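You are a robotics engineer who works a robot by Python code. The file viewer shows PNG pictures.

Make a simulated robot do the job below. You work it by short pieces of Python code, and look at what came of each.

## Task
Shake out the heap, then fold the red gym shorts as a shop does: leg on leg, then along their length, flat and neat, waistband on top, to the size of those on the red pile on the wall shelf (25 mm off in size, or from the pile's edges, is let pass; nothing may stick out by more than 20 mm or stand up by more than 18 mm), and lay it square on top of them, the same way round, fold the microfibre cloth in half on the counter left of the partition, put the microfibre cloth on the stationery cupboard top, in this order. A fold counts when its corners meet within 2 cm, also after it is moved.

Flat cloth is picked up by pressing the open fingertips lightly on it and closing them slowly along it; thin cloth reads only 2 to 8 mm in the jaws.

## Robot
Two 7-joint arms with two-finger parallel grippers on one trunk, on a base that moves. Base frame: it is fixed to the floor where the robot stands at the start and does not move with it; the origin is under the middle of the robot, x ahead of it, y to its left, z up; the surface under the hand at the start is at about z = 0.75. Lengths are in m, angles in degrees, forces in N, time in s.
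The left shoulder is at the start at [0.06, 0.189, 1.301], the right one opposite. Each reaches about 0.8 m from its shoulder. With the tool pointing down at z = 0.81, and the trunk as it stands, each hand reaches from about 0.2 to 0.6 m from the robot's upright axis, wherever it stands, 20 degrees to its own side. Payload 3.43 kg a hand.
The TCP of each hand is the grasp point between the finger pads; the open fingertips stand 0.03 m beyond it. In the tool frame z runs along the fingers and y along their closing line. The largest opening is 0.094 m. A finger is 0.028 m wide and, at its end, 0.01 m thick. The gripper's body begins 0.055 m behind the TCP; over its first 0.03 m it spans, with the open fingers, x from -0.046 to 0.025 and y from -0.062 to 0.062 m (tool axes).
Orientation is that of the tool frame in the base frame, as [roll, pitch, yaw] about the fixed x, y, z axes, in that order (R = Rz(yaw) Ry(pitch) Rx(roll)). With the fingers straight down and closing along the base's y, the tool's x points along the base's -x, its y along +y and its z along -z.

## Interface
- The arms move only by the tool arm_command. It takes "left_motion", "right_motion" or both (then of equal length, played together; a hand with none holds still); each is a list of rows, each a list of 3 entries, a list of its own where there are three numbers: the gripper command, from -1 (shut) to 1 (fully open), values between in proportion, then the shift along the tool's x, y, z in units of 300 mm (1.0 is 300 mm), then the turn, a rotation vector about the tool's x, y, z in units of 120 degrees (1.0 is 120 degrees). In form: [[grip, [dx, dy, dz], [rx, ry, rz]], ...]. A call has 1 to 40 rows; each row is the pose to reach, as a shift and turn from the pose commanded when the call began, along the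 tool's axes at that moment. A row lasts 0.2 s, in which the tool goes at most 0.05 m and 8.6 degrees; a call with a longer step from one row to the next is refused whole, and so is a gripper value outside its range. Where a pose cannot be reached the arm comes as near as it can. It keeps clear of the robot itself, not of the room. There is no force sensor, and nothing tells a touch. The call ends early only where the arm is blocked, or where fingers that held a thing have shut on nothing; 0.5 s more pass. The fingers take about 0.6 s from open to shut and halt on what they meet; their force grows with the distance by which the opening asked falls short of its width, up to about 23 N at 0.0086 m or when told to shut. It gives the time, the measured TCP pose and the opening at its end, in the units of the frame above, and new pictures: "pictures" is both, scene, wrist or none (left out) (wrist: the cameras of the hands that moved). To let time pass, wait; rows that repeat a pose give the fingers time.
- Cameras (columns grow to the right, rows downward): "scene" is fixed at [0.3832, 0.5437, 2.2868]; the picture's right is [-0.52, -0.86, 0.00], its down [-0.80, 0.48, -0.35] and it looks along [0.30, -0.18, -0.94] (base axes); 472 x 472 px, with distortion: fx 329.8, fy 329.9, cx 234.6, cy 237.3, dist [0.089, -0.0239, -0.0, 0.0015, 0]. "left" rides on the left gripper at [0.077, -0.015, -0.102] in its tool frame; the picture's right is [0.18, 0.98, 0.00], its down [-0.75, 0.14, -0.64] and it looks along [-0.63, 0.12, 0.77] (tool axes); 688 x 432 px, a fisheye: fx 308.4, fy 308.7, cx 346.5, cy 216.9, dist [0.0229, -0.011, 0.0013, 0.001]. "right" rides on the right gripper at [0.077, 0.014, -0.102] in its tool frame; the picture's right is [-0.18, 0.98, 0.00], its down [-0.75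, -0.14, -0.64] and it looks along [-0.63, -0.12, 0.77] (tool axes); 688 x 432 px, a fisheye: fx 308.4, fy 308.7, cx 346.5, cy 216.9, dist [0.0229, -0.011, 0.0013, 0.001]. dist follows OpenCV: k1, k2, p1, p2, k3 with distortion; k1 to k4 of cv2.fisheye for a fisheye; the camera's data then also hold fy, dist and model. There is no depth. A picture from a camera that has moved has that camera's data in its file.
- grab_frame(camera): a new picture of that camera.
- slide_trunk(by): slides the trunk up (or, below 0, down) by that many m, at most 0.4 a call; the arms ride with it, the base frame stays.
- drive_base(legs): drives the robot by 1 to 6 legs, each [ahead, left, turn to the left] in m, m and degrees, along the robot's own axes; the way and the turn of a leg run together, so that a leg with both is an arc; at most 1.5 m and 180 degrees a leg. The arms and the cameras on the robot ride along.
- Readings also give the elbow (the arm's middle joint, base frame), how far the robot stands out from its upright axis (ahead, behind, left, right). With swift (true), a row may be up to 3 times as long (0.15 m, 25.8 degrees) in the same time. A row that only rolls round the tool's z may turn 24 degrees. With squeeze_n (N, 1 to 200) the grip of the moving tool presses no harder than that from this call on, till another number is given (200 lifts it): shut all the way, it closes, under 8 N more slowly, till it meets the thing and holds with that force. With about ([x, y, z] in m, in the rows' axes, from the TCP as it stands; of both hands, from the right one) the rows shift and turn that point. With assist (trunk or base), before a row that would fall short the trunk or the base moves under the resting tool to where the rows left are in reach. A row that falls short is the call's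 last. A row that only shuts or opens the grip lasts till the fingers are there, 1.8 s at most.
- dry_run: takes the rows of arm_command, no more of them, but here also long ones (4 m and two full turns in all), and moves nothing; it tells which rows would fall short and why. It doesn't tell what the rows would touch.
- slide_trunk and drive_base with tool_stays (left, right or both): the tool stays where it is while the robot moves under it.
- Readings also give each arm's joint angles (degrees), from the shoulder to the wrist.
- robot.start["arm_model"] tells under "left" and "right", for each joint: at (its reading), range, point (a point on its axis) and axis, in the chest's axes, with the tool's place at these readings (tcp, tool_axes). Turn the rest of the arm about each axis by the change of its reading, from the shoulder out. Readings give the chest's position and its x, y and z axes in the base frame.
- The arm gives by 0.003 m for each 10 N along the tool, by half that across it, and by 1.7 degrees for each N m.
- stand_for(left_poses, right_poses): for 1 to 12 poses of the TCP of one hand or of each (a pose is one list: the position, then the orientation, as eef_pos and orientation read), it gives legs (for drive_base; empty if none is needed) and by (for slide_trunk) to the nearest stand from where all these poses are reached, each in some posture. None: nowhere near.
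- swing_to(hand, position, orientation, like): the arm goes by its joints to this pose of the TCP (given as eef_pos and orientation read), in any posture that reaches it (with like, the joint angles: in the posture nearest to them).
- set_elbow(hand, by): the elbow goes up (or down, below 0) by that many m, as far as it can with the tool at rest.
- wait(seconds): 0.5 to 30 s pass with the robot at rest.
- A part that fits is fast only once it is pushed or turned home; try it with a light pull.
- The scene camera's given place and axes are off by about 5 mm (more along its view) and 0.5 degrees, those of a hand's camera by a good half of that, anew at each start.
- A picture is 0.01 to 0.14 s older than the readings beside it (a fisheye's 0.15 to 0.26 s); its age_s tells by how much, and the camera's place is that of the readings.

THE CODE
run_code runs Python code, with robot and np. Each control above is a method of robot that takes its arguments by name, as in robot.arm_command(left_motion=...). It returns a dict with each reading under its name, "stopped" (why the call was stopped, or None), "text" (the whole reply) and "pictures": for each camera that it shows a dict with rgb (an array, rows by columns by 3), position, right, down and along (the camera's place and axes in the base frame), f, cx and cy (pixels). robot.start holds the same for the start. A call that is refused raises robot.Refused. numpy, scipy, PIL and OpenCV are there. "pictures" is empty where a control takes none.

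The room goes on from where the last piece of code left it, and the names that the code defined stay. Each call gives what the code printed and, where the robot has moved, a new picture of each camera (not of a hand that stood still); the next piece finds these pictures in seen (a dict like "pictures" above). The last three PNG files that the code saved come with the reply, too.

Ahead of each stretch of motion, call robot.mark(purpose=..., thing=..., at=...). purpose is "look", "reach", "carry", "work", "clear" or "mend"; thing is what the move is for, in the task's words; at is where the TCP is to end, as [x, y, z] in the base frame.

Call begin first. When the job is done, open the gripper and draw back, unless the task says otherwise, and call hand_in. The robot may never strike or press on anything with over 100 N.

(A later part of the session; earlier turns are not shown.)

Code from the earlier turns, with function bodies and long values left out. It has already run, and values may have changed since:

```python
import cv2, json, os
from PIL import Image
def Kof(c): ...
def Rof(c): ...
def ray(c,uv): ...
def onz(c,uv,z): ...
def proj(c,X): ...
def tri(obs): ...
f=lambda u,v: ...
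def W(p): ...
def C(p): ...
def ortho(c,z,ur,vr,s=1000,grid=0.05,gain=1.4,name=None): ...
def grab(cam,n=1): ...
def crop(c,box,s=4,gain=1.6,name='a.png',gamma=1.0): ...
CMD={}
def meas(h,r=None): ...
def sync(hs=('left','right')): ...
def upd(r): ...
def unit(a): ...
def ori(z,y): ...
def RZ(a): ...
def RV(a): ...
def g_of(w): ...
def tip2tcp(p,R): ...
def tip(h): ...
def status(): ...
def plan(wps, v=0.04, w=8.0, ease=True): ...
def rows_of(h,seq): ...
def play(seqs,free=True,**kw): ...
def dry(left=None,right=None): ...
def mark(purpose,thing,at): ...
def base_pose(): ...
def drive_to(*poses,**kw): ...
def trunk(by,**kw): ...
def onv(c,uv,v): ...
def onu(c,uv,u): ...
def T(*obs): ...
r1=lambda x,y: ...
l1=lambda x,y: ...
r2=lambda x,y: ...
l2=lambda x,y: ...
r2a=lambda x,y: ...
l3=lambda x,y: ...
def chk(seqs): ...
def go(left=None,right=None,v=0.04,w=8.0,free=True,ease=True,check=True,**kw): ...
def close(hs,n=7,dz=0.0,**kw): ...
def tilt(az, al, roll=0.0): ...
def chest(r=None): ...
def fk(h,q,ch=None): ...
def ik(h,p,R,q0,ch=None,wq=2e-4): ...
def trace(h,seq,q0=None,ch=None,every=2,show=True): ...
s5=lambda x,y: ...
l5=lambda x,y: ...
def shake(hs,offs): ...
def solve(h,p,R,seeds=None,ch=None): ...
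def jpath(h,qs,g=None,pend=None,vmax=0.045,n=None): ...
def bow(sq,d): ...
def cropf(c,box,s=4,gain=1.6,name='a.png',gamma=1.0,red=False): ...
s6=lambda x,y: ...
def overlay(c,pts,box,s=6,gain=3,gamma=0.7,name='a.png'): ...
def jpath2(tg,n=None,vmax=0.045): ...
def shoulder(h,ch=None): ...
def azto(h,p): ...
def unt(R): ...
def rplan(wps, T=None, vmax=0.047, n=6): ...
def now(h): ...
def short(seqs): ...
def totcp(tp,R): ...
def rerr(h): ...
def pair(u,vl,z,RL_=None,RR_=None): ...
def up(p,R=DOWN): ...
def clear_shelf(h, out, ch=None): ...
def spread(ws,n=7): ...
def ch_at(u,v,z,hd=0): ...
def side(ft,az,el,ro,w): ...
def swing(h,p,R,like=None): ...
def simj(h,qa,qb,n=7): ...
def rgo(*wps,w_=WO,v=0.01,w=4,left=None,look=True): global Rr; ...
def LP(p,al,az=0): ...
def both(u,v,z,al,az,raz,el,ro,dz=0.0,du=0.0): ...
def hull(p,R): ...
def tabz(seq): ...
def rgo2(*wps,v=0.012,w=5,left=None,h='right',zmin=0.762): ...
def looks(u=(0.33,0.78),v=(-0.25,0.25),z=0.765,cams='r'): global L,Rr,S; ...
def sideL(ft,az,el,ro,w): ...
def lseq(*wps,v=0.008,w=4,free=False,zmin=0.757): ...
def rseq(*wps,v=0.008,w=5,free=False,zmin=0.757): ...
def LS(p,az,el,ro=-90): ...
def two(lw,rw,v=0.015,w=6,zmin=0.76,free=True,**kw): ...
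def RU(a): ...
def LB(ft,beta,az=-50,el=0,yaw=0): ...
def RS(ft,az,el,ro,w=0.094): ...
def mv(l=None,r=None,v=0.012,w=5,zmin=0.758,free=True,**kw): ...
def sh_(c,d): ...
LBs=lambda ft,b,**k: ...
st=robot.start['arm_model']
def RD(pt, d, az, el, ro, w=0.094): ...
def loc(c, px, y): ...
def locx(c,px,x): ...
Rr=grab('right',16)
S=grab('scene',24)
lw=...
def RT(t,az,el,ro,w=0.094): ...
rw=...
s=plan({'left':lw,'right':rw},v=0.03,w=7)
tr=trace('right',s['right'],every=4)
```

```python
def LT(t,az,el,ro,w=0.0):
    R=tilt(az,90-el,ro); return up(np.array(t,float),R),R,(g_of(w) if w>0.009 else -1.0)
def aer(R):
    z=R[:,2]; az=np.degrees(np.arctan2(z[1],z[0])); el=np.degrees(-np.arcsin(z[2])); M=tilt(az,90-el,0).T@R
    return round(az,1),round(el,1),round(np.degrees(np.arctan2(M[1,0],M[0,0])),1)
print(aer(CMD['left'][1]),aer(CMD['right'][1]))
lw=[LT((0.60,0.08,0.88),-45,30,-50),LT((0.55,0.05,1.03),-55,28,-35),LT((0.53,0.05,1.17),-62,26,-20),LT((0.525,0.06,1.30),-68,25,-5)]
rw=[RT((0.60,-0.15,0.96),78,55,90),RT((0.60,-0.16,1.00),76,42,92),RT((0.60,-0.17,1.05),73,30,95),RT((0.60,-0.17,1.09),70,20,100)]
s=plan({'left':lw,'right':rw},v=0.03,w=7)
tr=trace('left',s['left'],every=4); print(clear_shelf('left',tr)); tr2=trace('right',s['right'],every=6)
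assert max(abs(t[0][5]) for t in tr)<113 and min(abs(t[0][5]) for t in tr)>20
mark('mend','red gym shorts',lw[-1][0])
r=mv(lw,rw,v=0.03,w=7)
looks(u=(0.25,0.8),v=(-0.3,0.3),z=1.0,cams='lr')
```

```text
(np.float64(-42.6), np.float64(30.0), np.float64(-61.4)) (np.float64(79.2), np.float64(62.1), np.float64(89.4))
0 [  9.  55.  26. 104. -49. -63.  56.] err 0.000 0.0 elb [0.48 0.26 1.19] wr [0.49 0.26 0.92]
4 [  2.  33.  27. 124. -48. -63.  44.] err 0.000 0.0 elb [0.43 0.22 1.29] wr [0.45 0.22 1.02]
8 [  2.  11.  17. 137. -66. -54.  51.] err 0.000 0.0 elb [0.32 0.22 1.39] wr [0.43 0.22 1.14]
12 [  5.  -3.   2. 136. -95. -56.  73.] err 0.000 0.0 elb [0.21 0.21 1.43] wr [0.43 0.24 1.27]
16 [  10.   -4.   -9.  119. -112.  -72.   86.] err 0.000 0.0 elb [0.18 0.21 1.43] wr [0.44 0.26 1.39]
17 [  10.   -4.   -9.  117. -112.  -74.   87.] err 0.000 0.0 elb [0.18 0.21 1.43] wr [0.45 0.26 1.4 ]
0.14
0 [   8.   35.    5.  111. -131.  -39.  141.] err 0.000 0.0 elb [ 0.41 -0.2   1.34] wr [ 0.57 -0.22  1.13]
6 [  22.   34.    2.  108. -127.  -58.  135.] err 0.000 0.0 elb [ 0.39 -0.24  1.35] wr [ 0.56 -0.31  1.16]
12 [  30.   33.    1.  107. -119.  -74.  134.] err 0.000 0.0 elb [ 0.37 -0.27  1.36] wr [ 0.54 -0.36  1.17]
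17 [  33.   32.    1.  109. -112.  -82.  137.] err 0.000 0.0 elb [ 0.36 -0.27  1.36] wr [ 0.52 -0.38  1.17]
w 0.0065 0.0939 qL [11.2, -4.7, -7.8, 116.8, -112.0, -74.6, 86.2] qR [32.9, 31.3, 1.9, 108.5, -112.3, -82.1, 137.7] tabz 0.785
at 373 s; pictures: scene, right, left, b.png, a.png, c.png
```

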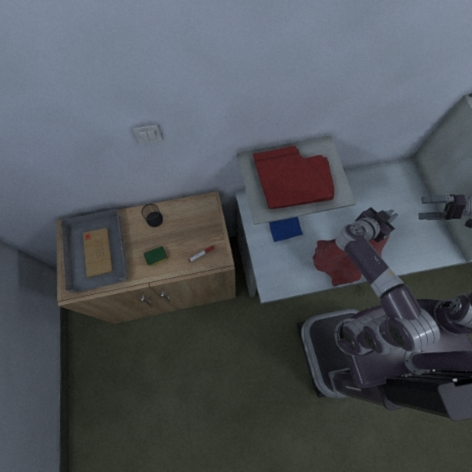

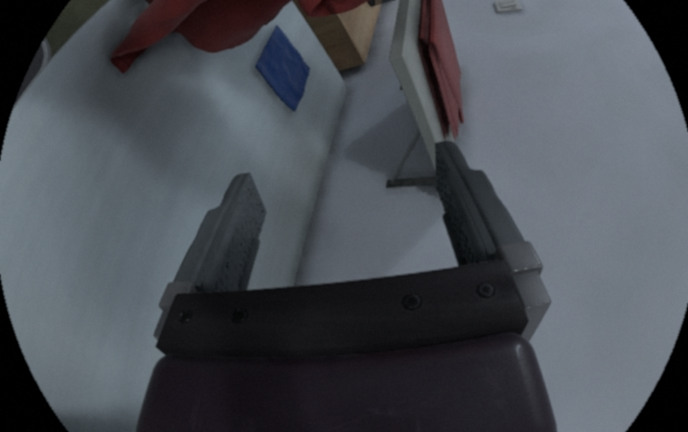

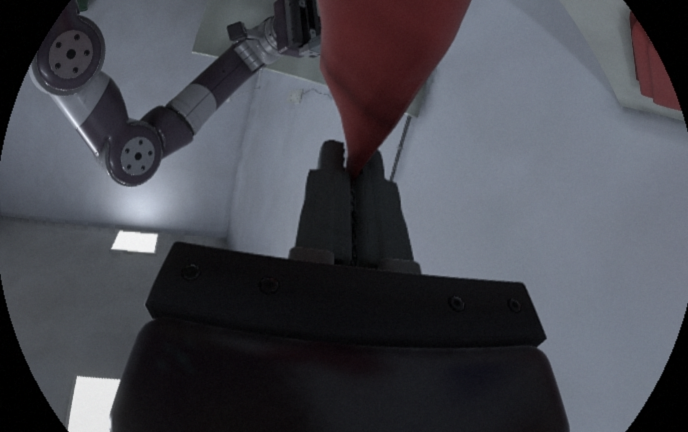

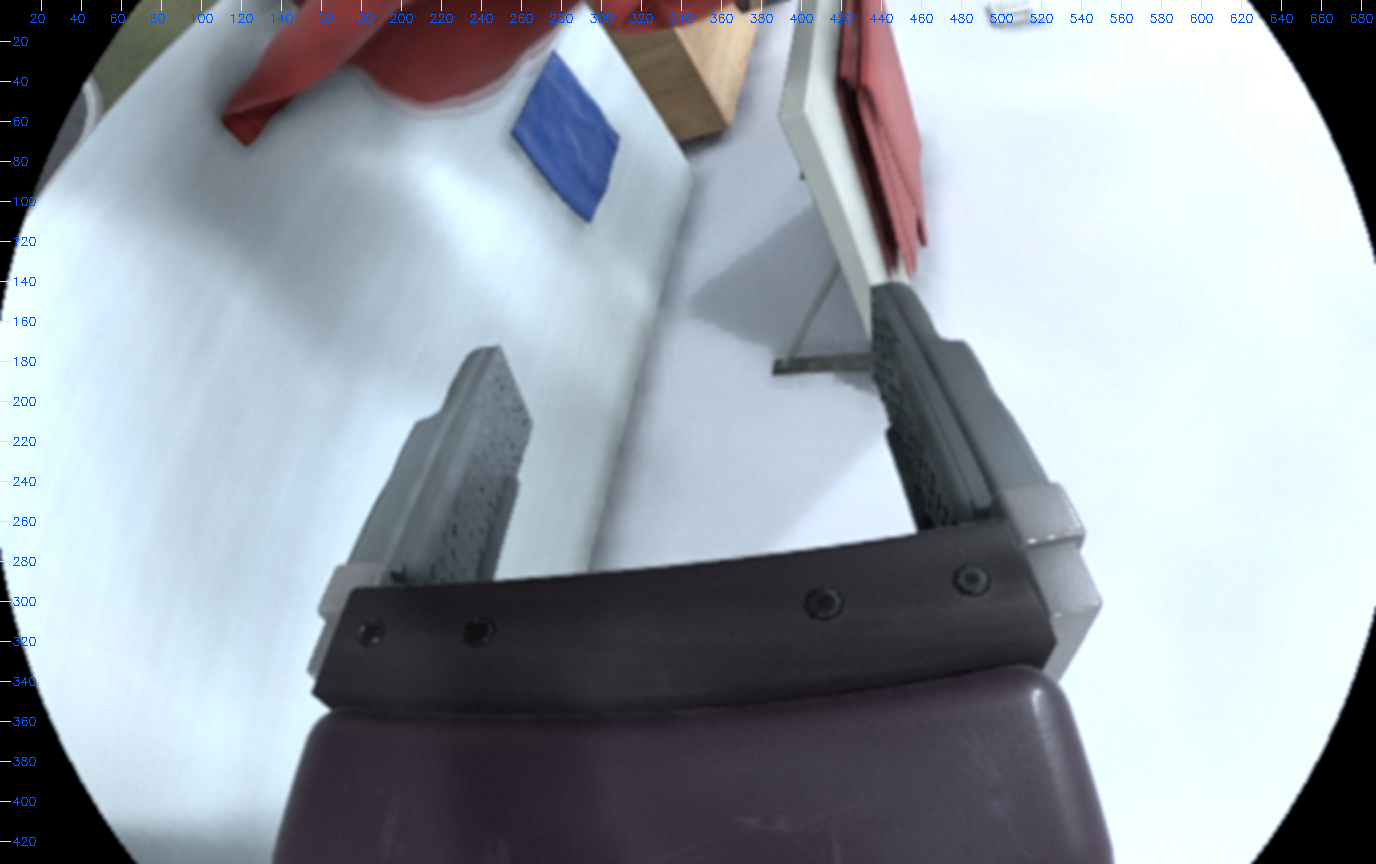

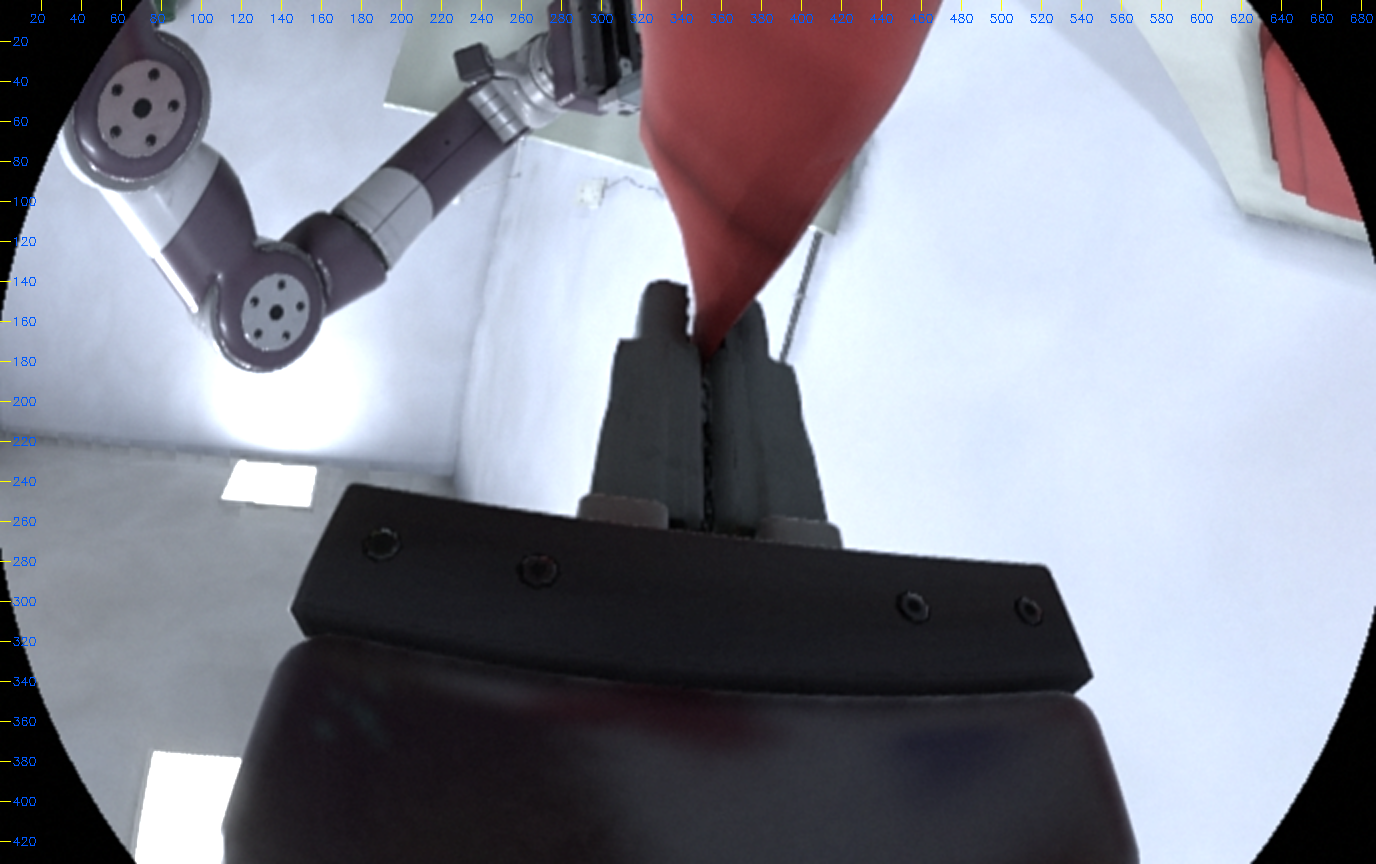

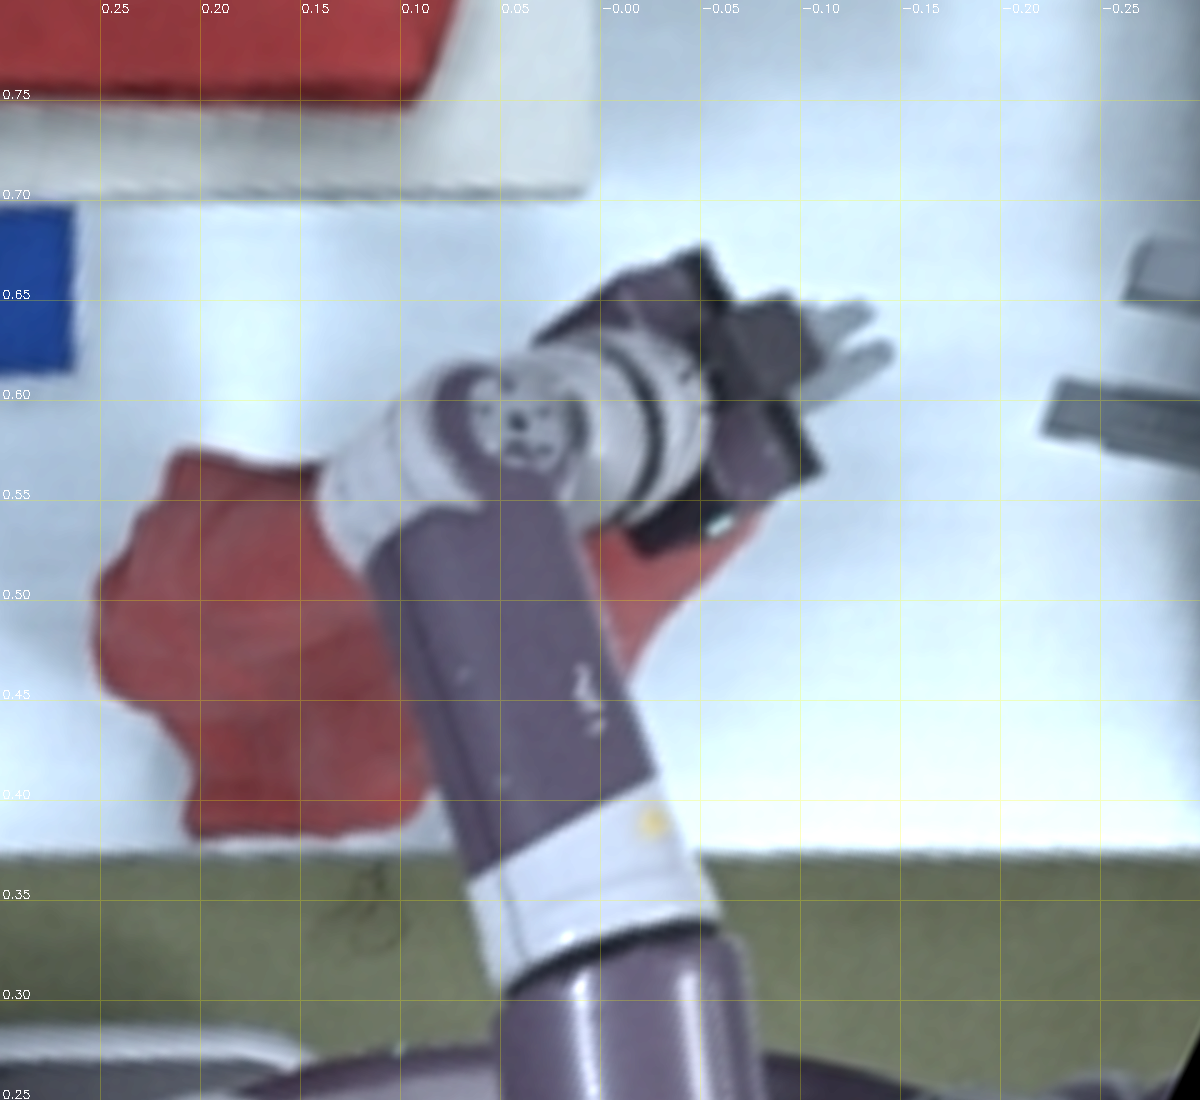

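```python
rw=[RT((0.55,-0.15,1.11),80,33,0)]
s=plan({'right':rw},v=0.03,w=8); tr2=trace('right',s['right'],every=4)
mark('mend','red gym shorts',rw[-1][0])
r=mv(None,rw,v=0.03,w=8)
Rr=grab('right',8); R8=Rr
def cropr(c,box,s,gain,name,rot=0,gamma=1.0):
    cropf(c,box,s=s,gain=gain,name=name,gamma=gamma)
    if rot: Image.open(name).rotate(rot,expand=True).save(name)
cropr(Rr,(0,0,688,432),2,2.2,'b.png')
```

```text
0 [  33.   32.    2.  108. -113.  -82.  135.] err 0.000 0.0 elb [ 0.36 -0.27  1.36] wr [ 0.53 -0.38  1.17]
4 [  32.   30.    2.  107. -118.  -84.  106.] err 0.000 0.0 elb [ 0.36 -0.27  1.37] wr [ 0.53 -0.37  1.19]
8 [  31.   26.    2.  107. -123.  -84.   77.] err 0.000 0.0 elb [ 0.34 -0.25  1.38] wr [ 0.53 -0.36  1.21]
12 [  29.   20.    3.  110. -126.  -81.   48.] err 0.000 0.0 elb [ 0.32 -0.24  1.39] wr [ 0.52 -0.35  1.24]
13 [  29.   20.    3.  110. -126.  -80.   45.] err 0.000 0.0 elb [ 0.32 -0.24  1.4 ] wr [ 0.52 -0.34  1.24]
w 0.0065 0.0939 qL [11.1, -4.7, -7.8, 116.8, -112.0, -74.6, 86.2] qR [29.2, 18.3, 4.5, 109.7, -126.2, -80.2, 44.9] tabz 1.055
at 377 s; pictures: scene, right, b.png
```

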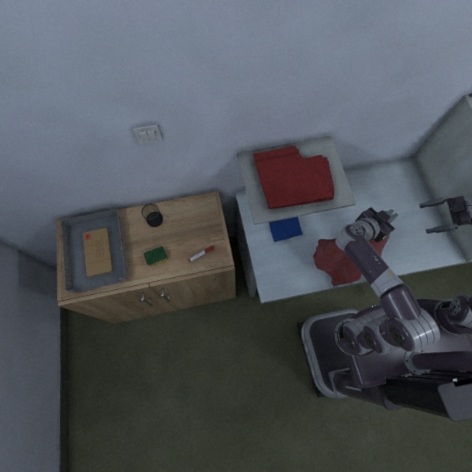

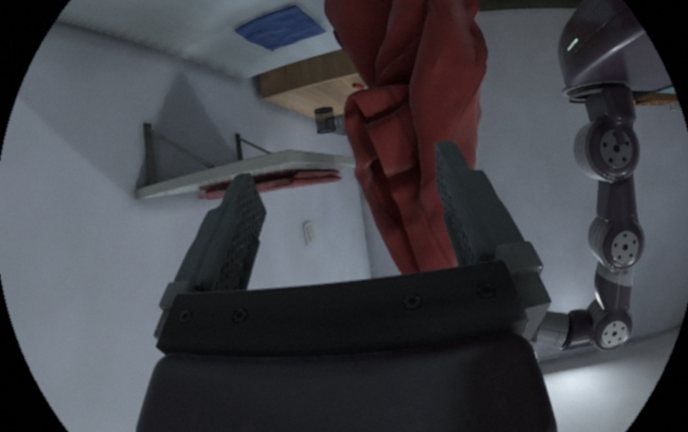

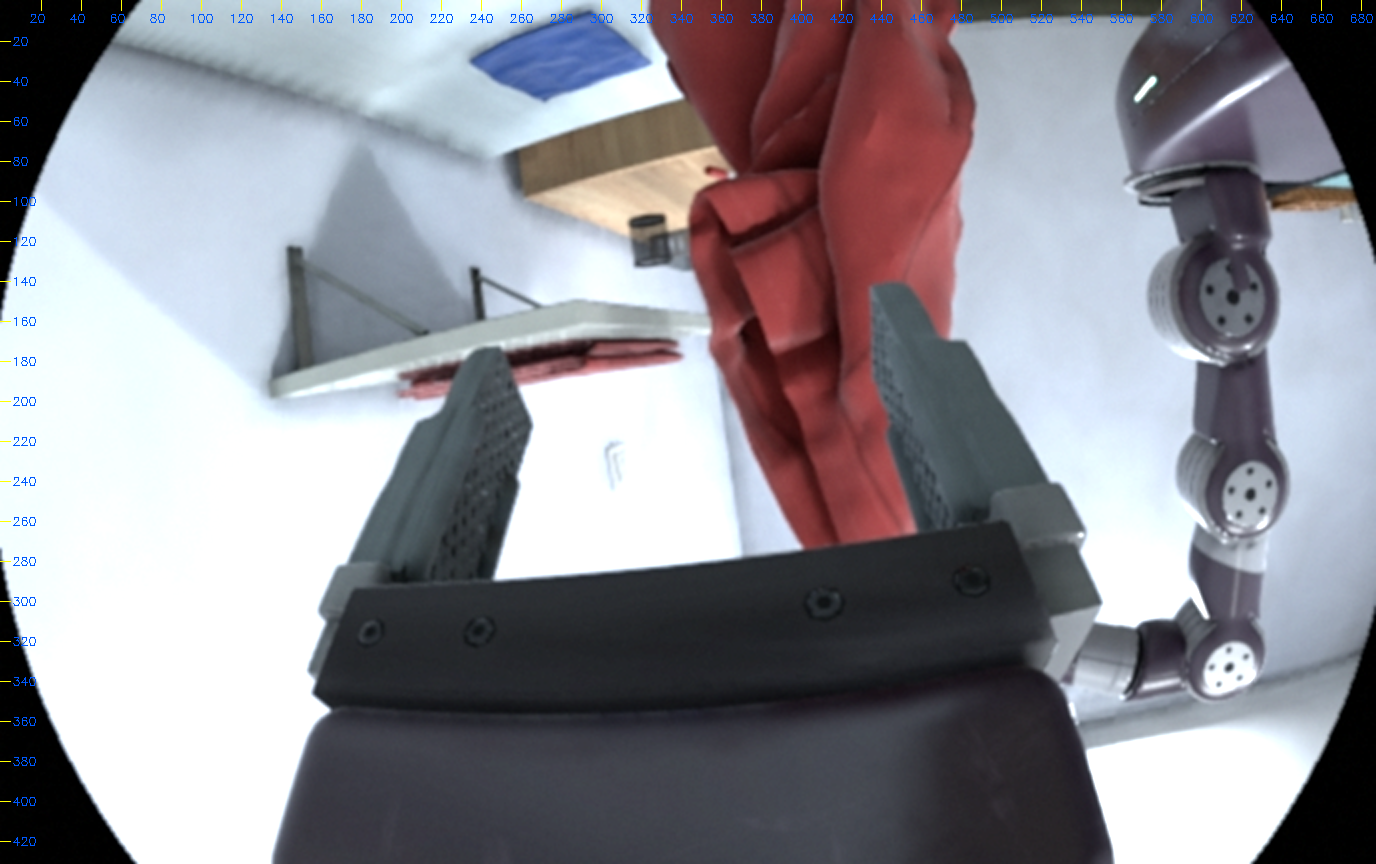

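```python
Rr=grab('right',14); R8=Rr
def upright(c,box,s,gain,name,gamma=0.9):
    a=c['rgb'][box[1]:box[3],box[0]:box[2]].astype(np.float32)
    a=cv2.resize(a,None,fx=s,fy=s,interpolation=cv2.INTER_CUBIC)
    a=(255*np.clip(a*gain/255,0,1)**gamma).astype(np.uint8)[::-1,::-1].copy(); H,Wd=a.shape[:2]
    for x in range((box[0]//20+1)*20,box[2],20): X=Wd-1-int((x-box[0]+.5)*s); cv2.line(a,(X,0),(X,10),(255,255,0),1); cv2.putText(a,str(x),(X-12,22),0,.4,(0,90,255),1)
    for y in range((box[1]//20+1)*20,box[3],20): Y=H-1-int((y-box[1]+.5)*s); cv2.line(a,(0,Y),(10,Y),(255,255,0),1); cv2.putText(a,str(y),(12,Y+4),0,.4,(0,90,255),1)
    Image.fromarray(a).save(name)
upright(Rr,(300,0,520,290),5,3.2,'a.png')
print(C(Rr['position']).round(3))
for px in [(380,86),(347,105),(365,125),(410,102),(358,165),(385,175),(418,170),(420,198),(400,225),(412,110)]:
    print(px,onv(Rr,[px],0.02)[0].round(3))
```

```text
[ 0.509 -0.298  1.116]
(380, 86) [0.548 0.02  1.022]
(347, 105) [0.586 0.02  1.035]
(365, 125) [0.57 0.02 1.06]
(410, 102) [0.52  0.02  1.045]
(358, 165) [0.584 0.02  1.101]
(385, 175) [0.557 0.02  1.116]
(418, 170) [0.523 0.02  1.115]
(420, 198) [0.525 0.02  1.144]
(400, 225) [0.549 0.02  1.169]
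(412, 110) [0.519 0.02  1.053]
at 377 s; pictures: a.png
```

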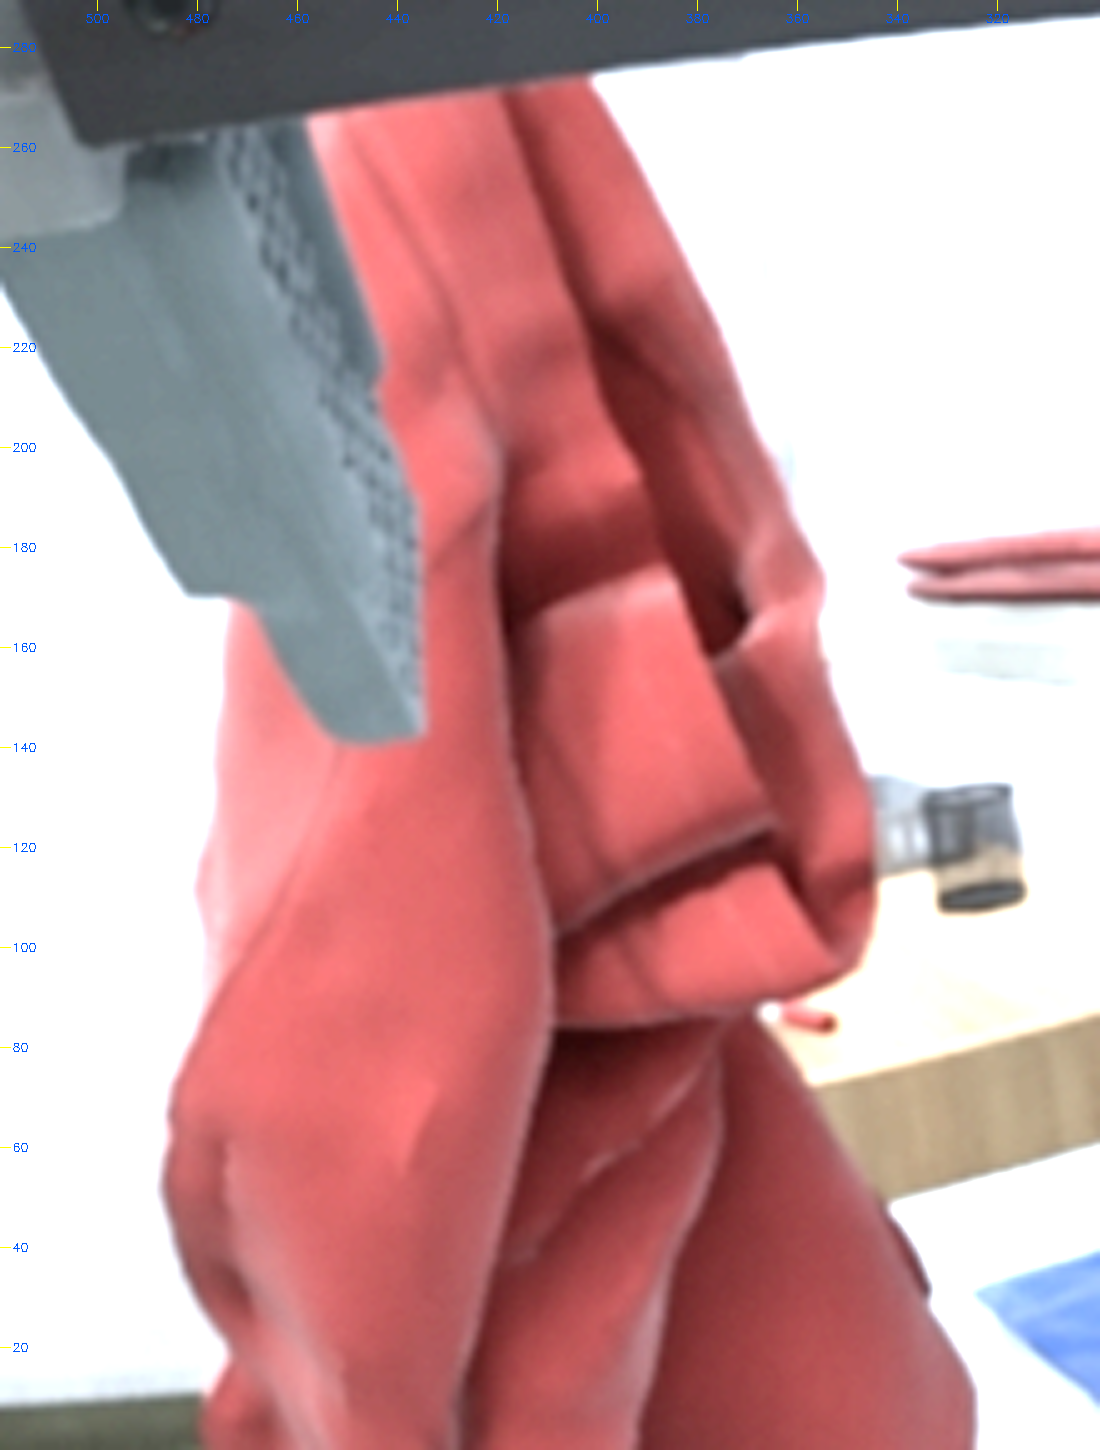

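```python
lw=[LT((0.53,0.06,1.325),-78,52,38)]
print('closing axis now',CMD['left'][1][:,1].round(2),'new',lw[0][1][:,1].round(2),np.degrees(np.arctan2(lw[0][1][1,1],lw[0][1][0,1]))-np.degrees(np.arctan2(CMD['left'][1][1,1],CMD['left'][1][0,1])))
s=plan({'left':lw},v=0.03,w=7); tr=trace('left',s['left'],every=3)
mark('mend','red gym shorts',lw[-1][0])
r=mv(lw,None,v=0.03,w=7)
Rr=grab('right',10); R9=Rr
upright(Rr,(300,0,520,290),5,3.2,'a.png')
```

```text
closing axis now [ 0.91  0.41 -0.08] new [ 0.87 -0.31  0.38] -43.93580217499004
0 [  10.   -4.   -8.  115. -113.  -75.   85.] err 0.000 0.0 elb [0.18 0.21 1.43] wr [0.45 0.26 1.4 ]
3 [   6.    2.  -11.  103. -126.  -81.   79.] err 0.000 0.0 elb [0.21 0.21 1.43] wr [0.48 0.24 1.45]
6 [   1.    8.  -14.   90. -138.  -87.   72.] err 0.000 0.0 elb [0.23 0.21 1.43] wr [0.5  0.22 1.49]
8 [  -2.   11.  -16.   85. -143.  -90.   69.] err 0.000 0.0 elb [0.24 0.21 1.43] wr [0.5  0.2  1.51]
w 0.0065 0.0939 qL [-1.9, 10.0, -15.0, 84.8, -143.3, -90.0, 68.7] qR [29.2, 18.3, 4.4, 109.7, -126.1, -80.3, 45.2] tabz 1.26
at 382 s; pictures: scene, left, a.png
```

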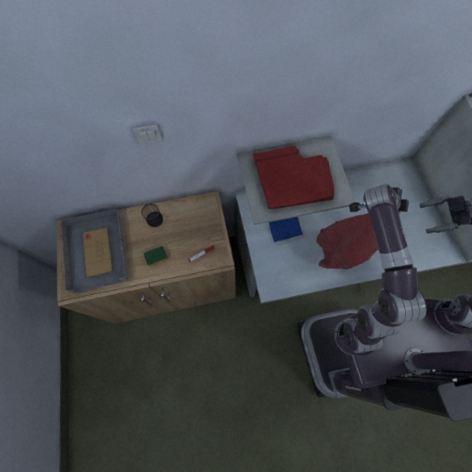

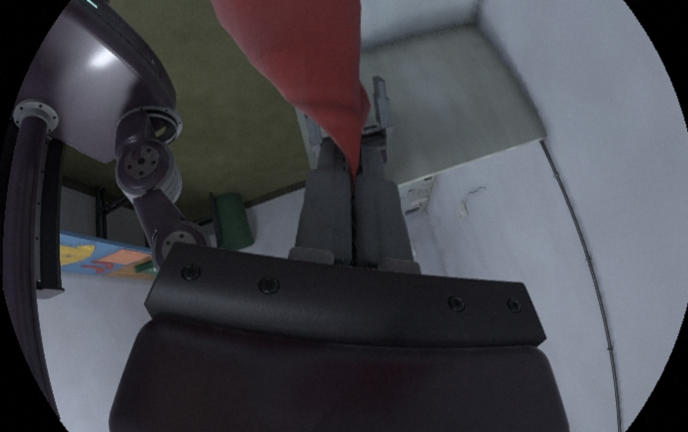

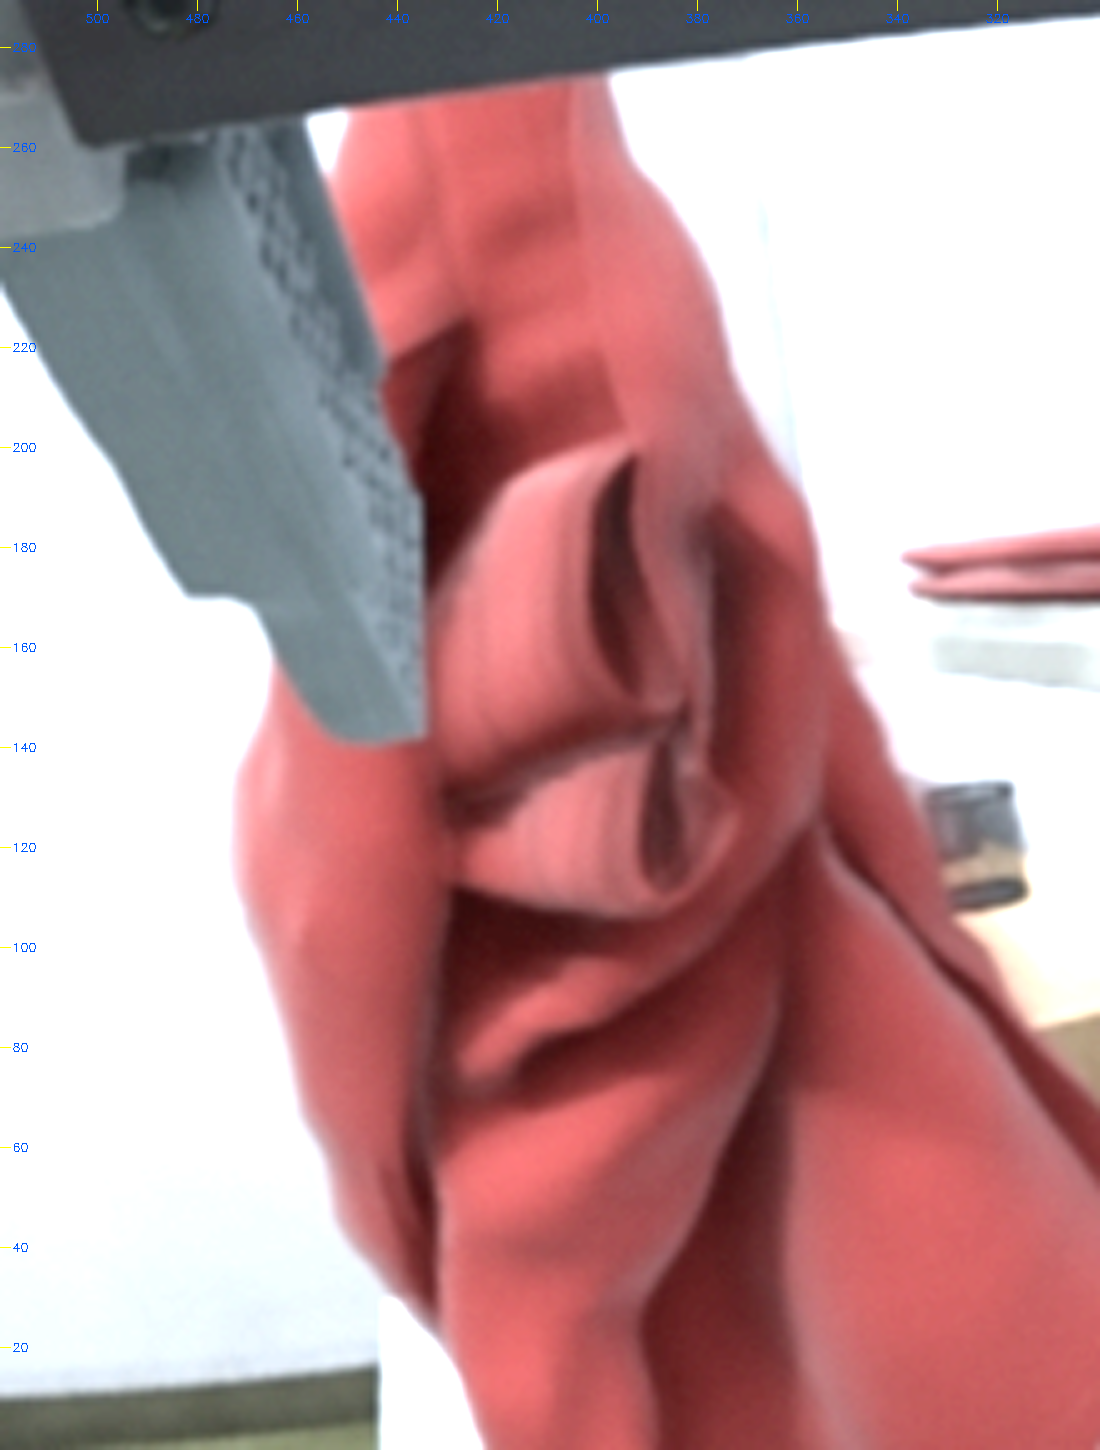

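```python
rw=[RT((0.505,-0.095,1.135),62,28,0,0.07)]
mark('mend','red gym shorts',rw[-1][0])
r=mv(None,rw,v=0.02,w=6)
Rr=grab('right',12); R10=Rr
upright(Rr,(220,0,500,290),4.5,3.2,'a.png')
print(C(Rr['position']).round(3))
```

```text
w 0.0065 0.0695 qL [-1.8, 10.1, -15.0, 84.8, -143.2, -89.9, 68.8] qR [27.7, -4.0, 7.9, 134.5, -108.9, -69.0, 45.5] tabz 1.09
[ 0.42  -0.222  1.129]
at 384 s; pictures: scene, right, a.png
```

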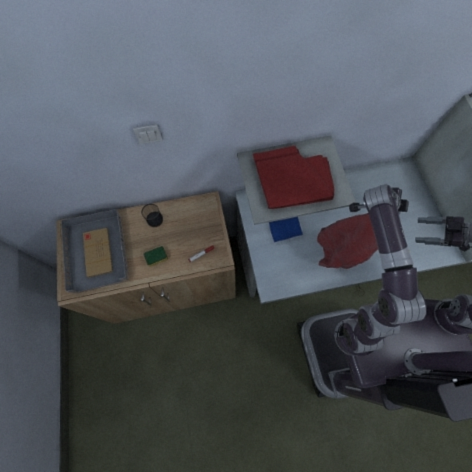

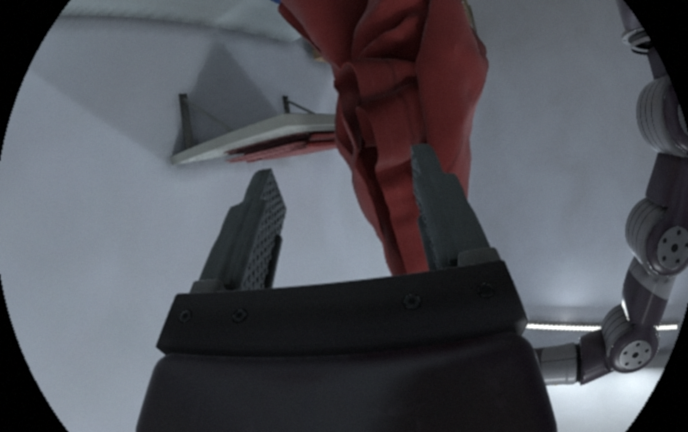

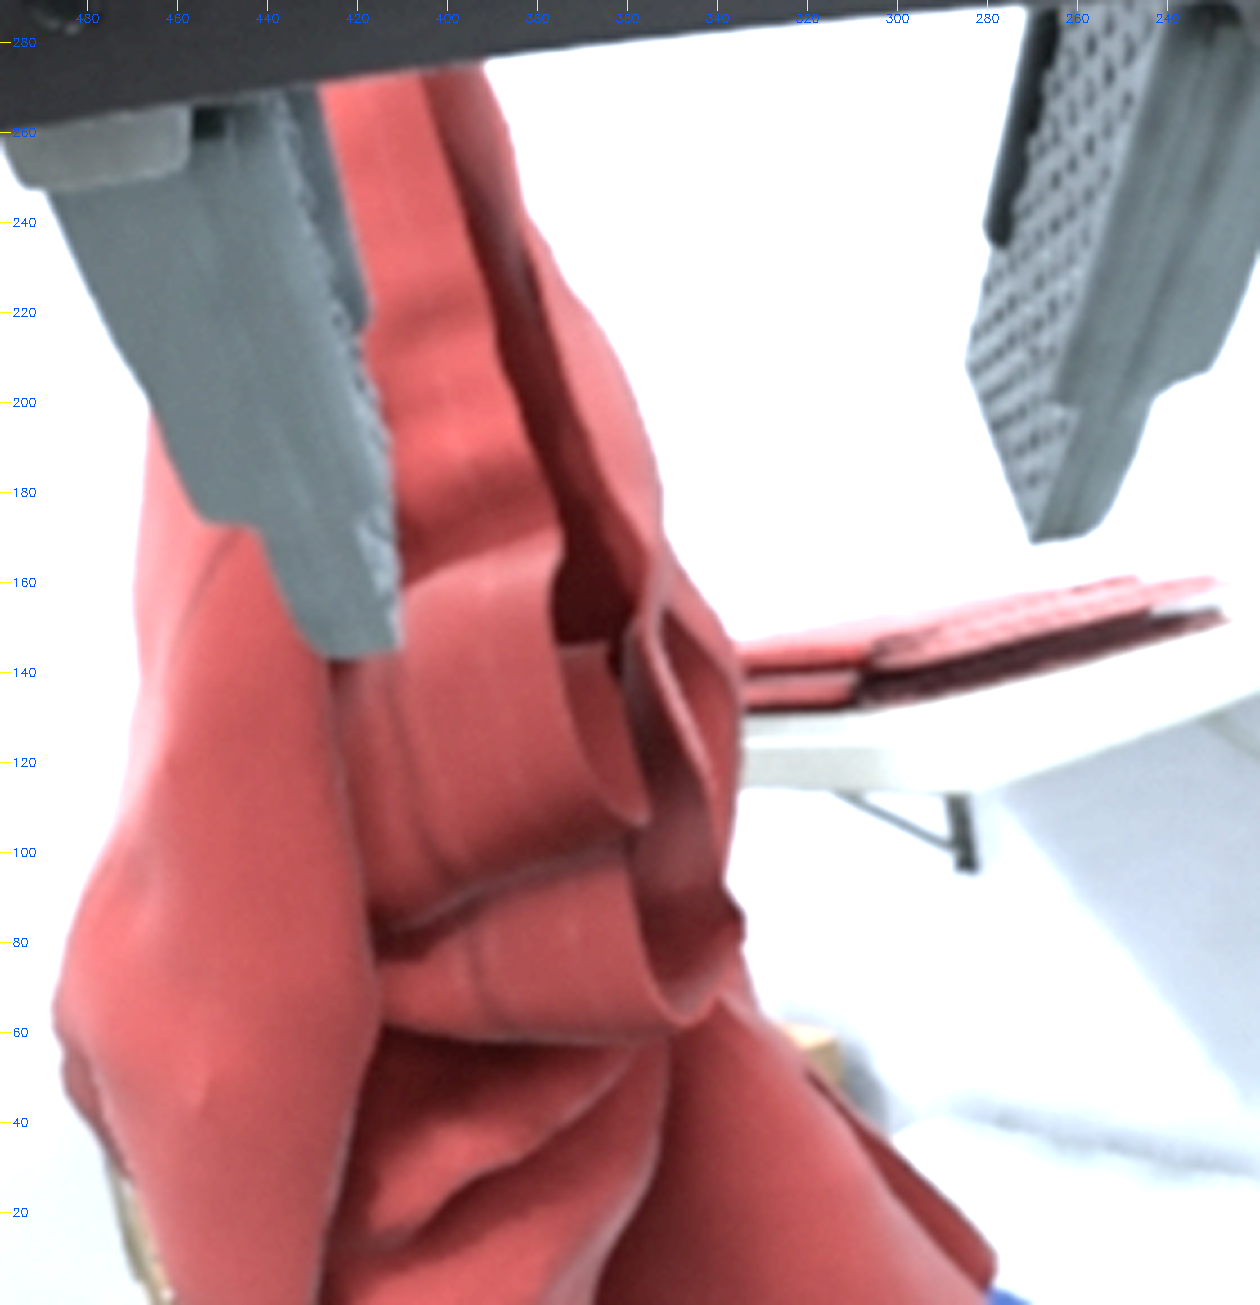

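```python
for n,a,b in [('crease1',(383,147),(356,106)),('crease2',(373,127),(334,84)),('bottom',(385,110),(349,62)),('near kink',(393,200),(375,170)),('far kink',(377,186),(353,155)),('stitch low',(412,122),(394,72)),('stitch up',(424,150),(408,115))]:
    X,e=T((R9,a),(R10,b)); print(n,X.round(3),np.round(e,4))
print(tip('left').round(3))
```

```text
crease1 [0.555 0.012 1.088] [0.0002 0.0002]
crease2 [ 0.557 -0.012  1.07 ] [0. 0.]
bottom [ 0.544 -0.005  1.054] [0.0004 0.0004]
near kink [0.555 0.028 1.146] [0.0017 0.0017]
far kink [0.567 0.014 1.129] [0.002 0.002]
stitch low [0.522 0.032 1.064] [0.0008 0.0008]
stitch up [0.515 0.029 1.1  ] [0.0036 0.0036]
[0.531 0.061 1.325]
at 384 s; pictures: none, as the robot has not moved
```

```python
Rg=tilt(57,90-25,0); gap=np.array([0.561,0.021,1.142]); wv=0.04
ctr=gap-Rg[:,1]*(wv/2+0.005); print(Rg[:,1].round(2),ctr.round(3))
rw=[RT(ctr-0.06*Rg[:,2],58,26,0,0.055),RT(ctr-0.022*Rg[:,2],57,25,0,wv)]
mark('mend','red gym shorts',rw[-1][0])
r=mv(None,rw,v=0.018,w=6)
Rr=grab('right',12); R11=Rr
upright(Rr,(220,0,500,290),4.5,3.2,'a.png')
for n,X in [('near kink',(0.555,0.028,1.146)),('far kink',(0.567,0.014,1.129))]: print(n,proj(Rr,W(np.array(X))).round(0))
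p,R=CMD['right']
for d in (0,0.022,0.05): print(d,proj(Rr,W(p+R@[0,0.025,0.03+d])).round(0),proj(Rr,W(p+R@[0,-0.025,0.03+d])).round(0))
```

```text
[-0.84  0.54  0.  ] [0.582 0.007 1.142]
w 0.0065 0.0395 qL [-1.8, 10.1, -15.0, 84.8, -143.2, -89.9, 68.8] qR [5.0, -1.3, 8.2, 129.5, -88.5, -52.8, 49.6] tabz 1.107
near kink [[408. 144.]]
far kink [[372. 119.]]
0 [[396. 160.]] [[297. 176.]]
0.022 [[390. 140.]] [[302. 155.]]
0.05 [[385. 121.]] [[308. 134.]]
at 388 s; pictures: scene, right, a.png
```

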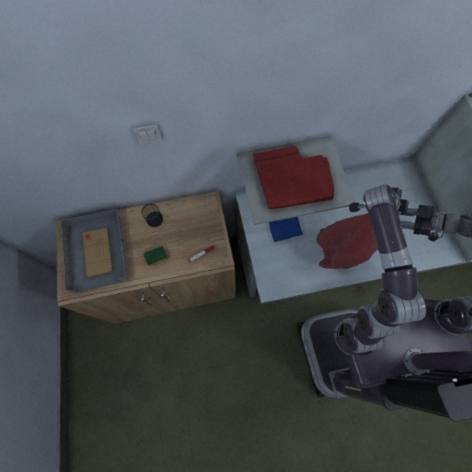

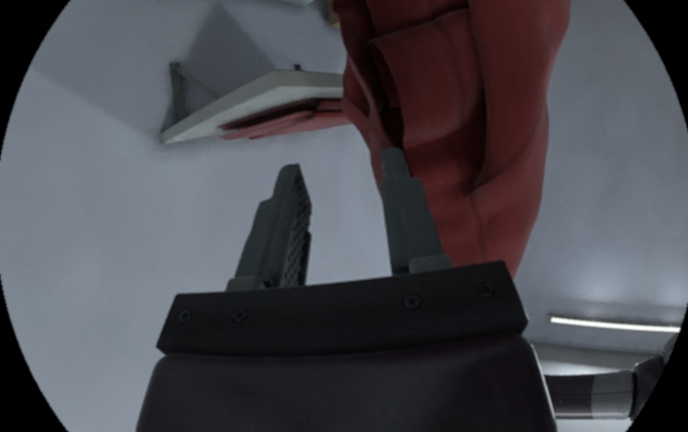

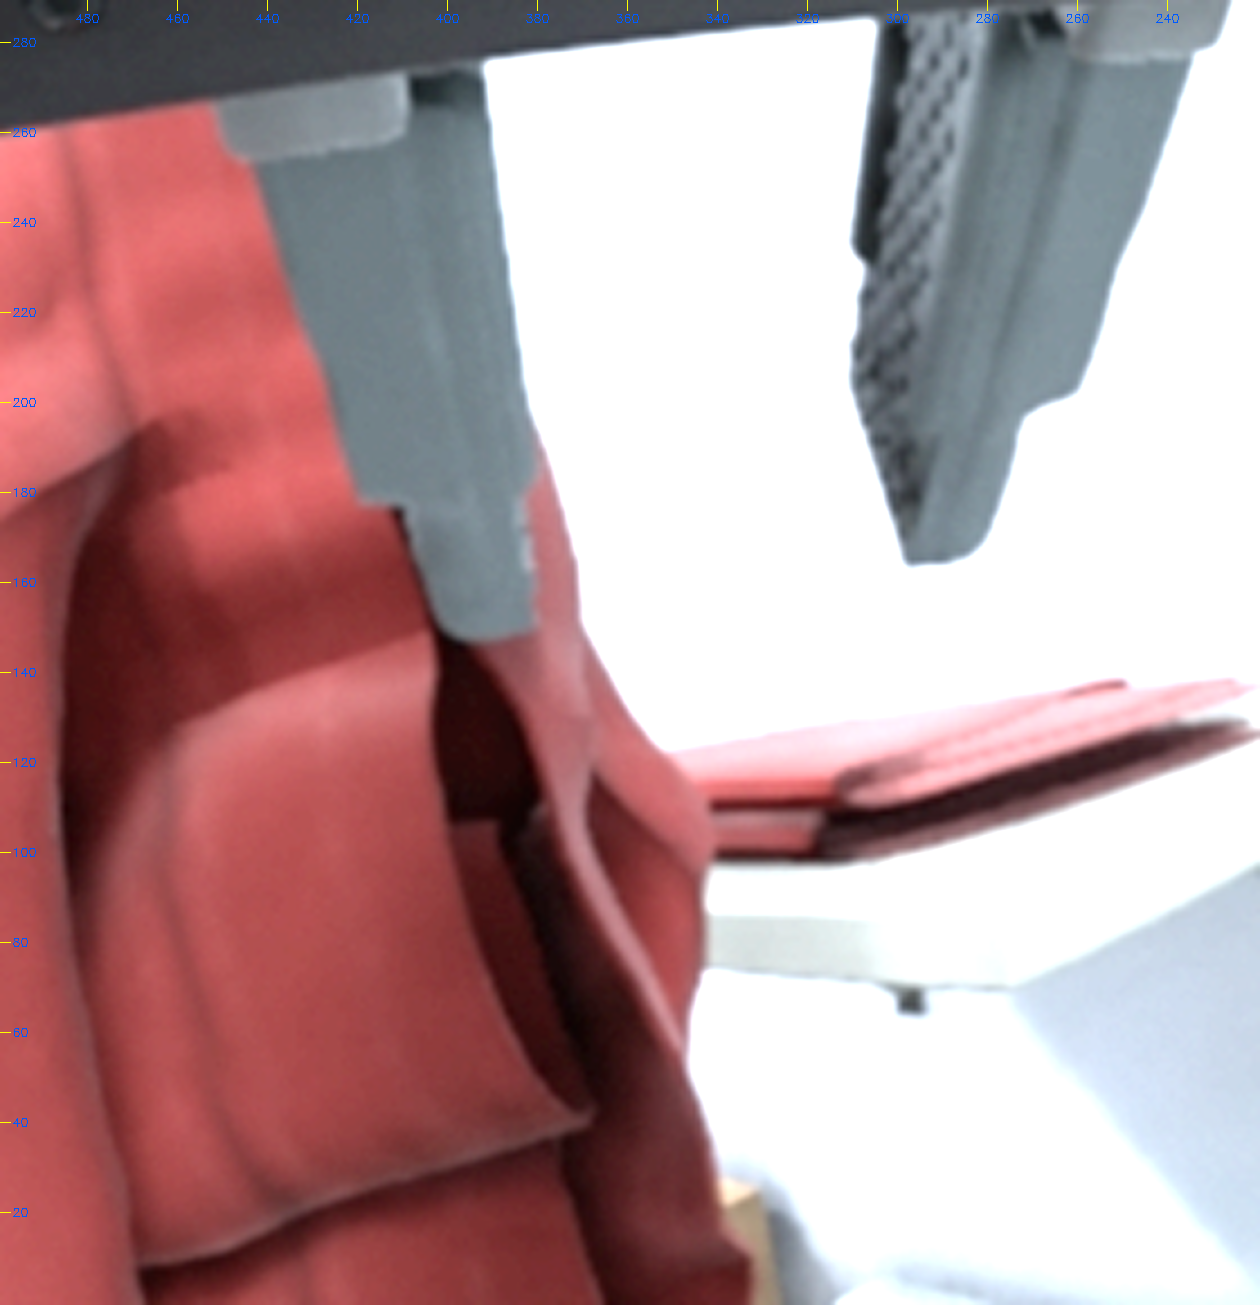

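```python
status()
ctr2=ctr+np.array([0,0,-0.008])+Rg[:,1]*0.002
rw=[RT(ctr2-0.012*Rg[:,2],57,25,0,wv),RT(ctr2+0.028*Rg[:,2],56,25,0,wv)]
mark('mend','red gym shorts',rw[-1][0])
r=mv(None,rw,v=0.010,w=6)
Rr=grab('right',10); R12=Rr
upright(Rr,(220,0,520,290),4.5,3.2,'a.png')
```

```text
t 386.6 stopped None base [0.1321 0.0205] 0.2 chest z 1.1114
  left tcp [0.527  0.0789 1.3485] tip [0.5308 0.0609 1.3249] z [ 0.13 -0.6  -0.79] y [ 0.87 -0.31  0.38] w 0.0065 err [ 0.0009  0.0006 -0.0003] 
      q [-1.8, 10.1, -15.0, 84.8, -143.2, -89.9, 68.8] elb [0.239 0.209 1.429]
  right tcp [ 0.5564 -0.0332  1.1643] tip [ 0.5712 -0.0104  1.1516] z [ 0.49  0.76 -0.42] y [-0.84  0.55  0.  ] w 0.0395 err [0. 0. 0.] 
      q [5.0, -1.3, 8.2, 129.5, -88.5, -52.8, 49.6] elb [ 0.243 -0.171  1.424]
w 0.0065 0.0395 qL [-1.8, 10.1, -15.0, 84.8, -143.2, -89.9, 68.8] qR [-3.7, 3.9, 12.0, 125.9, -76.2, -47.5, 41.1] tabz 1.08
at 390 s; pictures: scene, right, a.png
```

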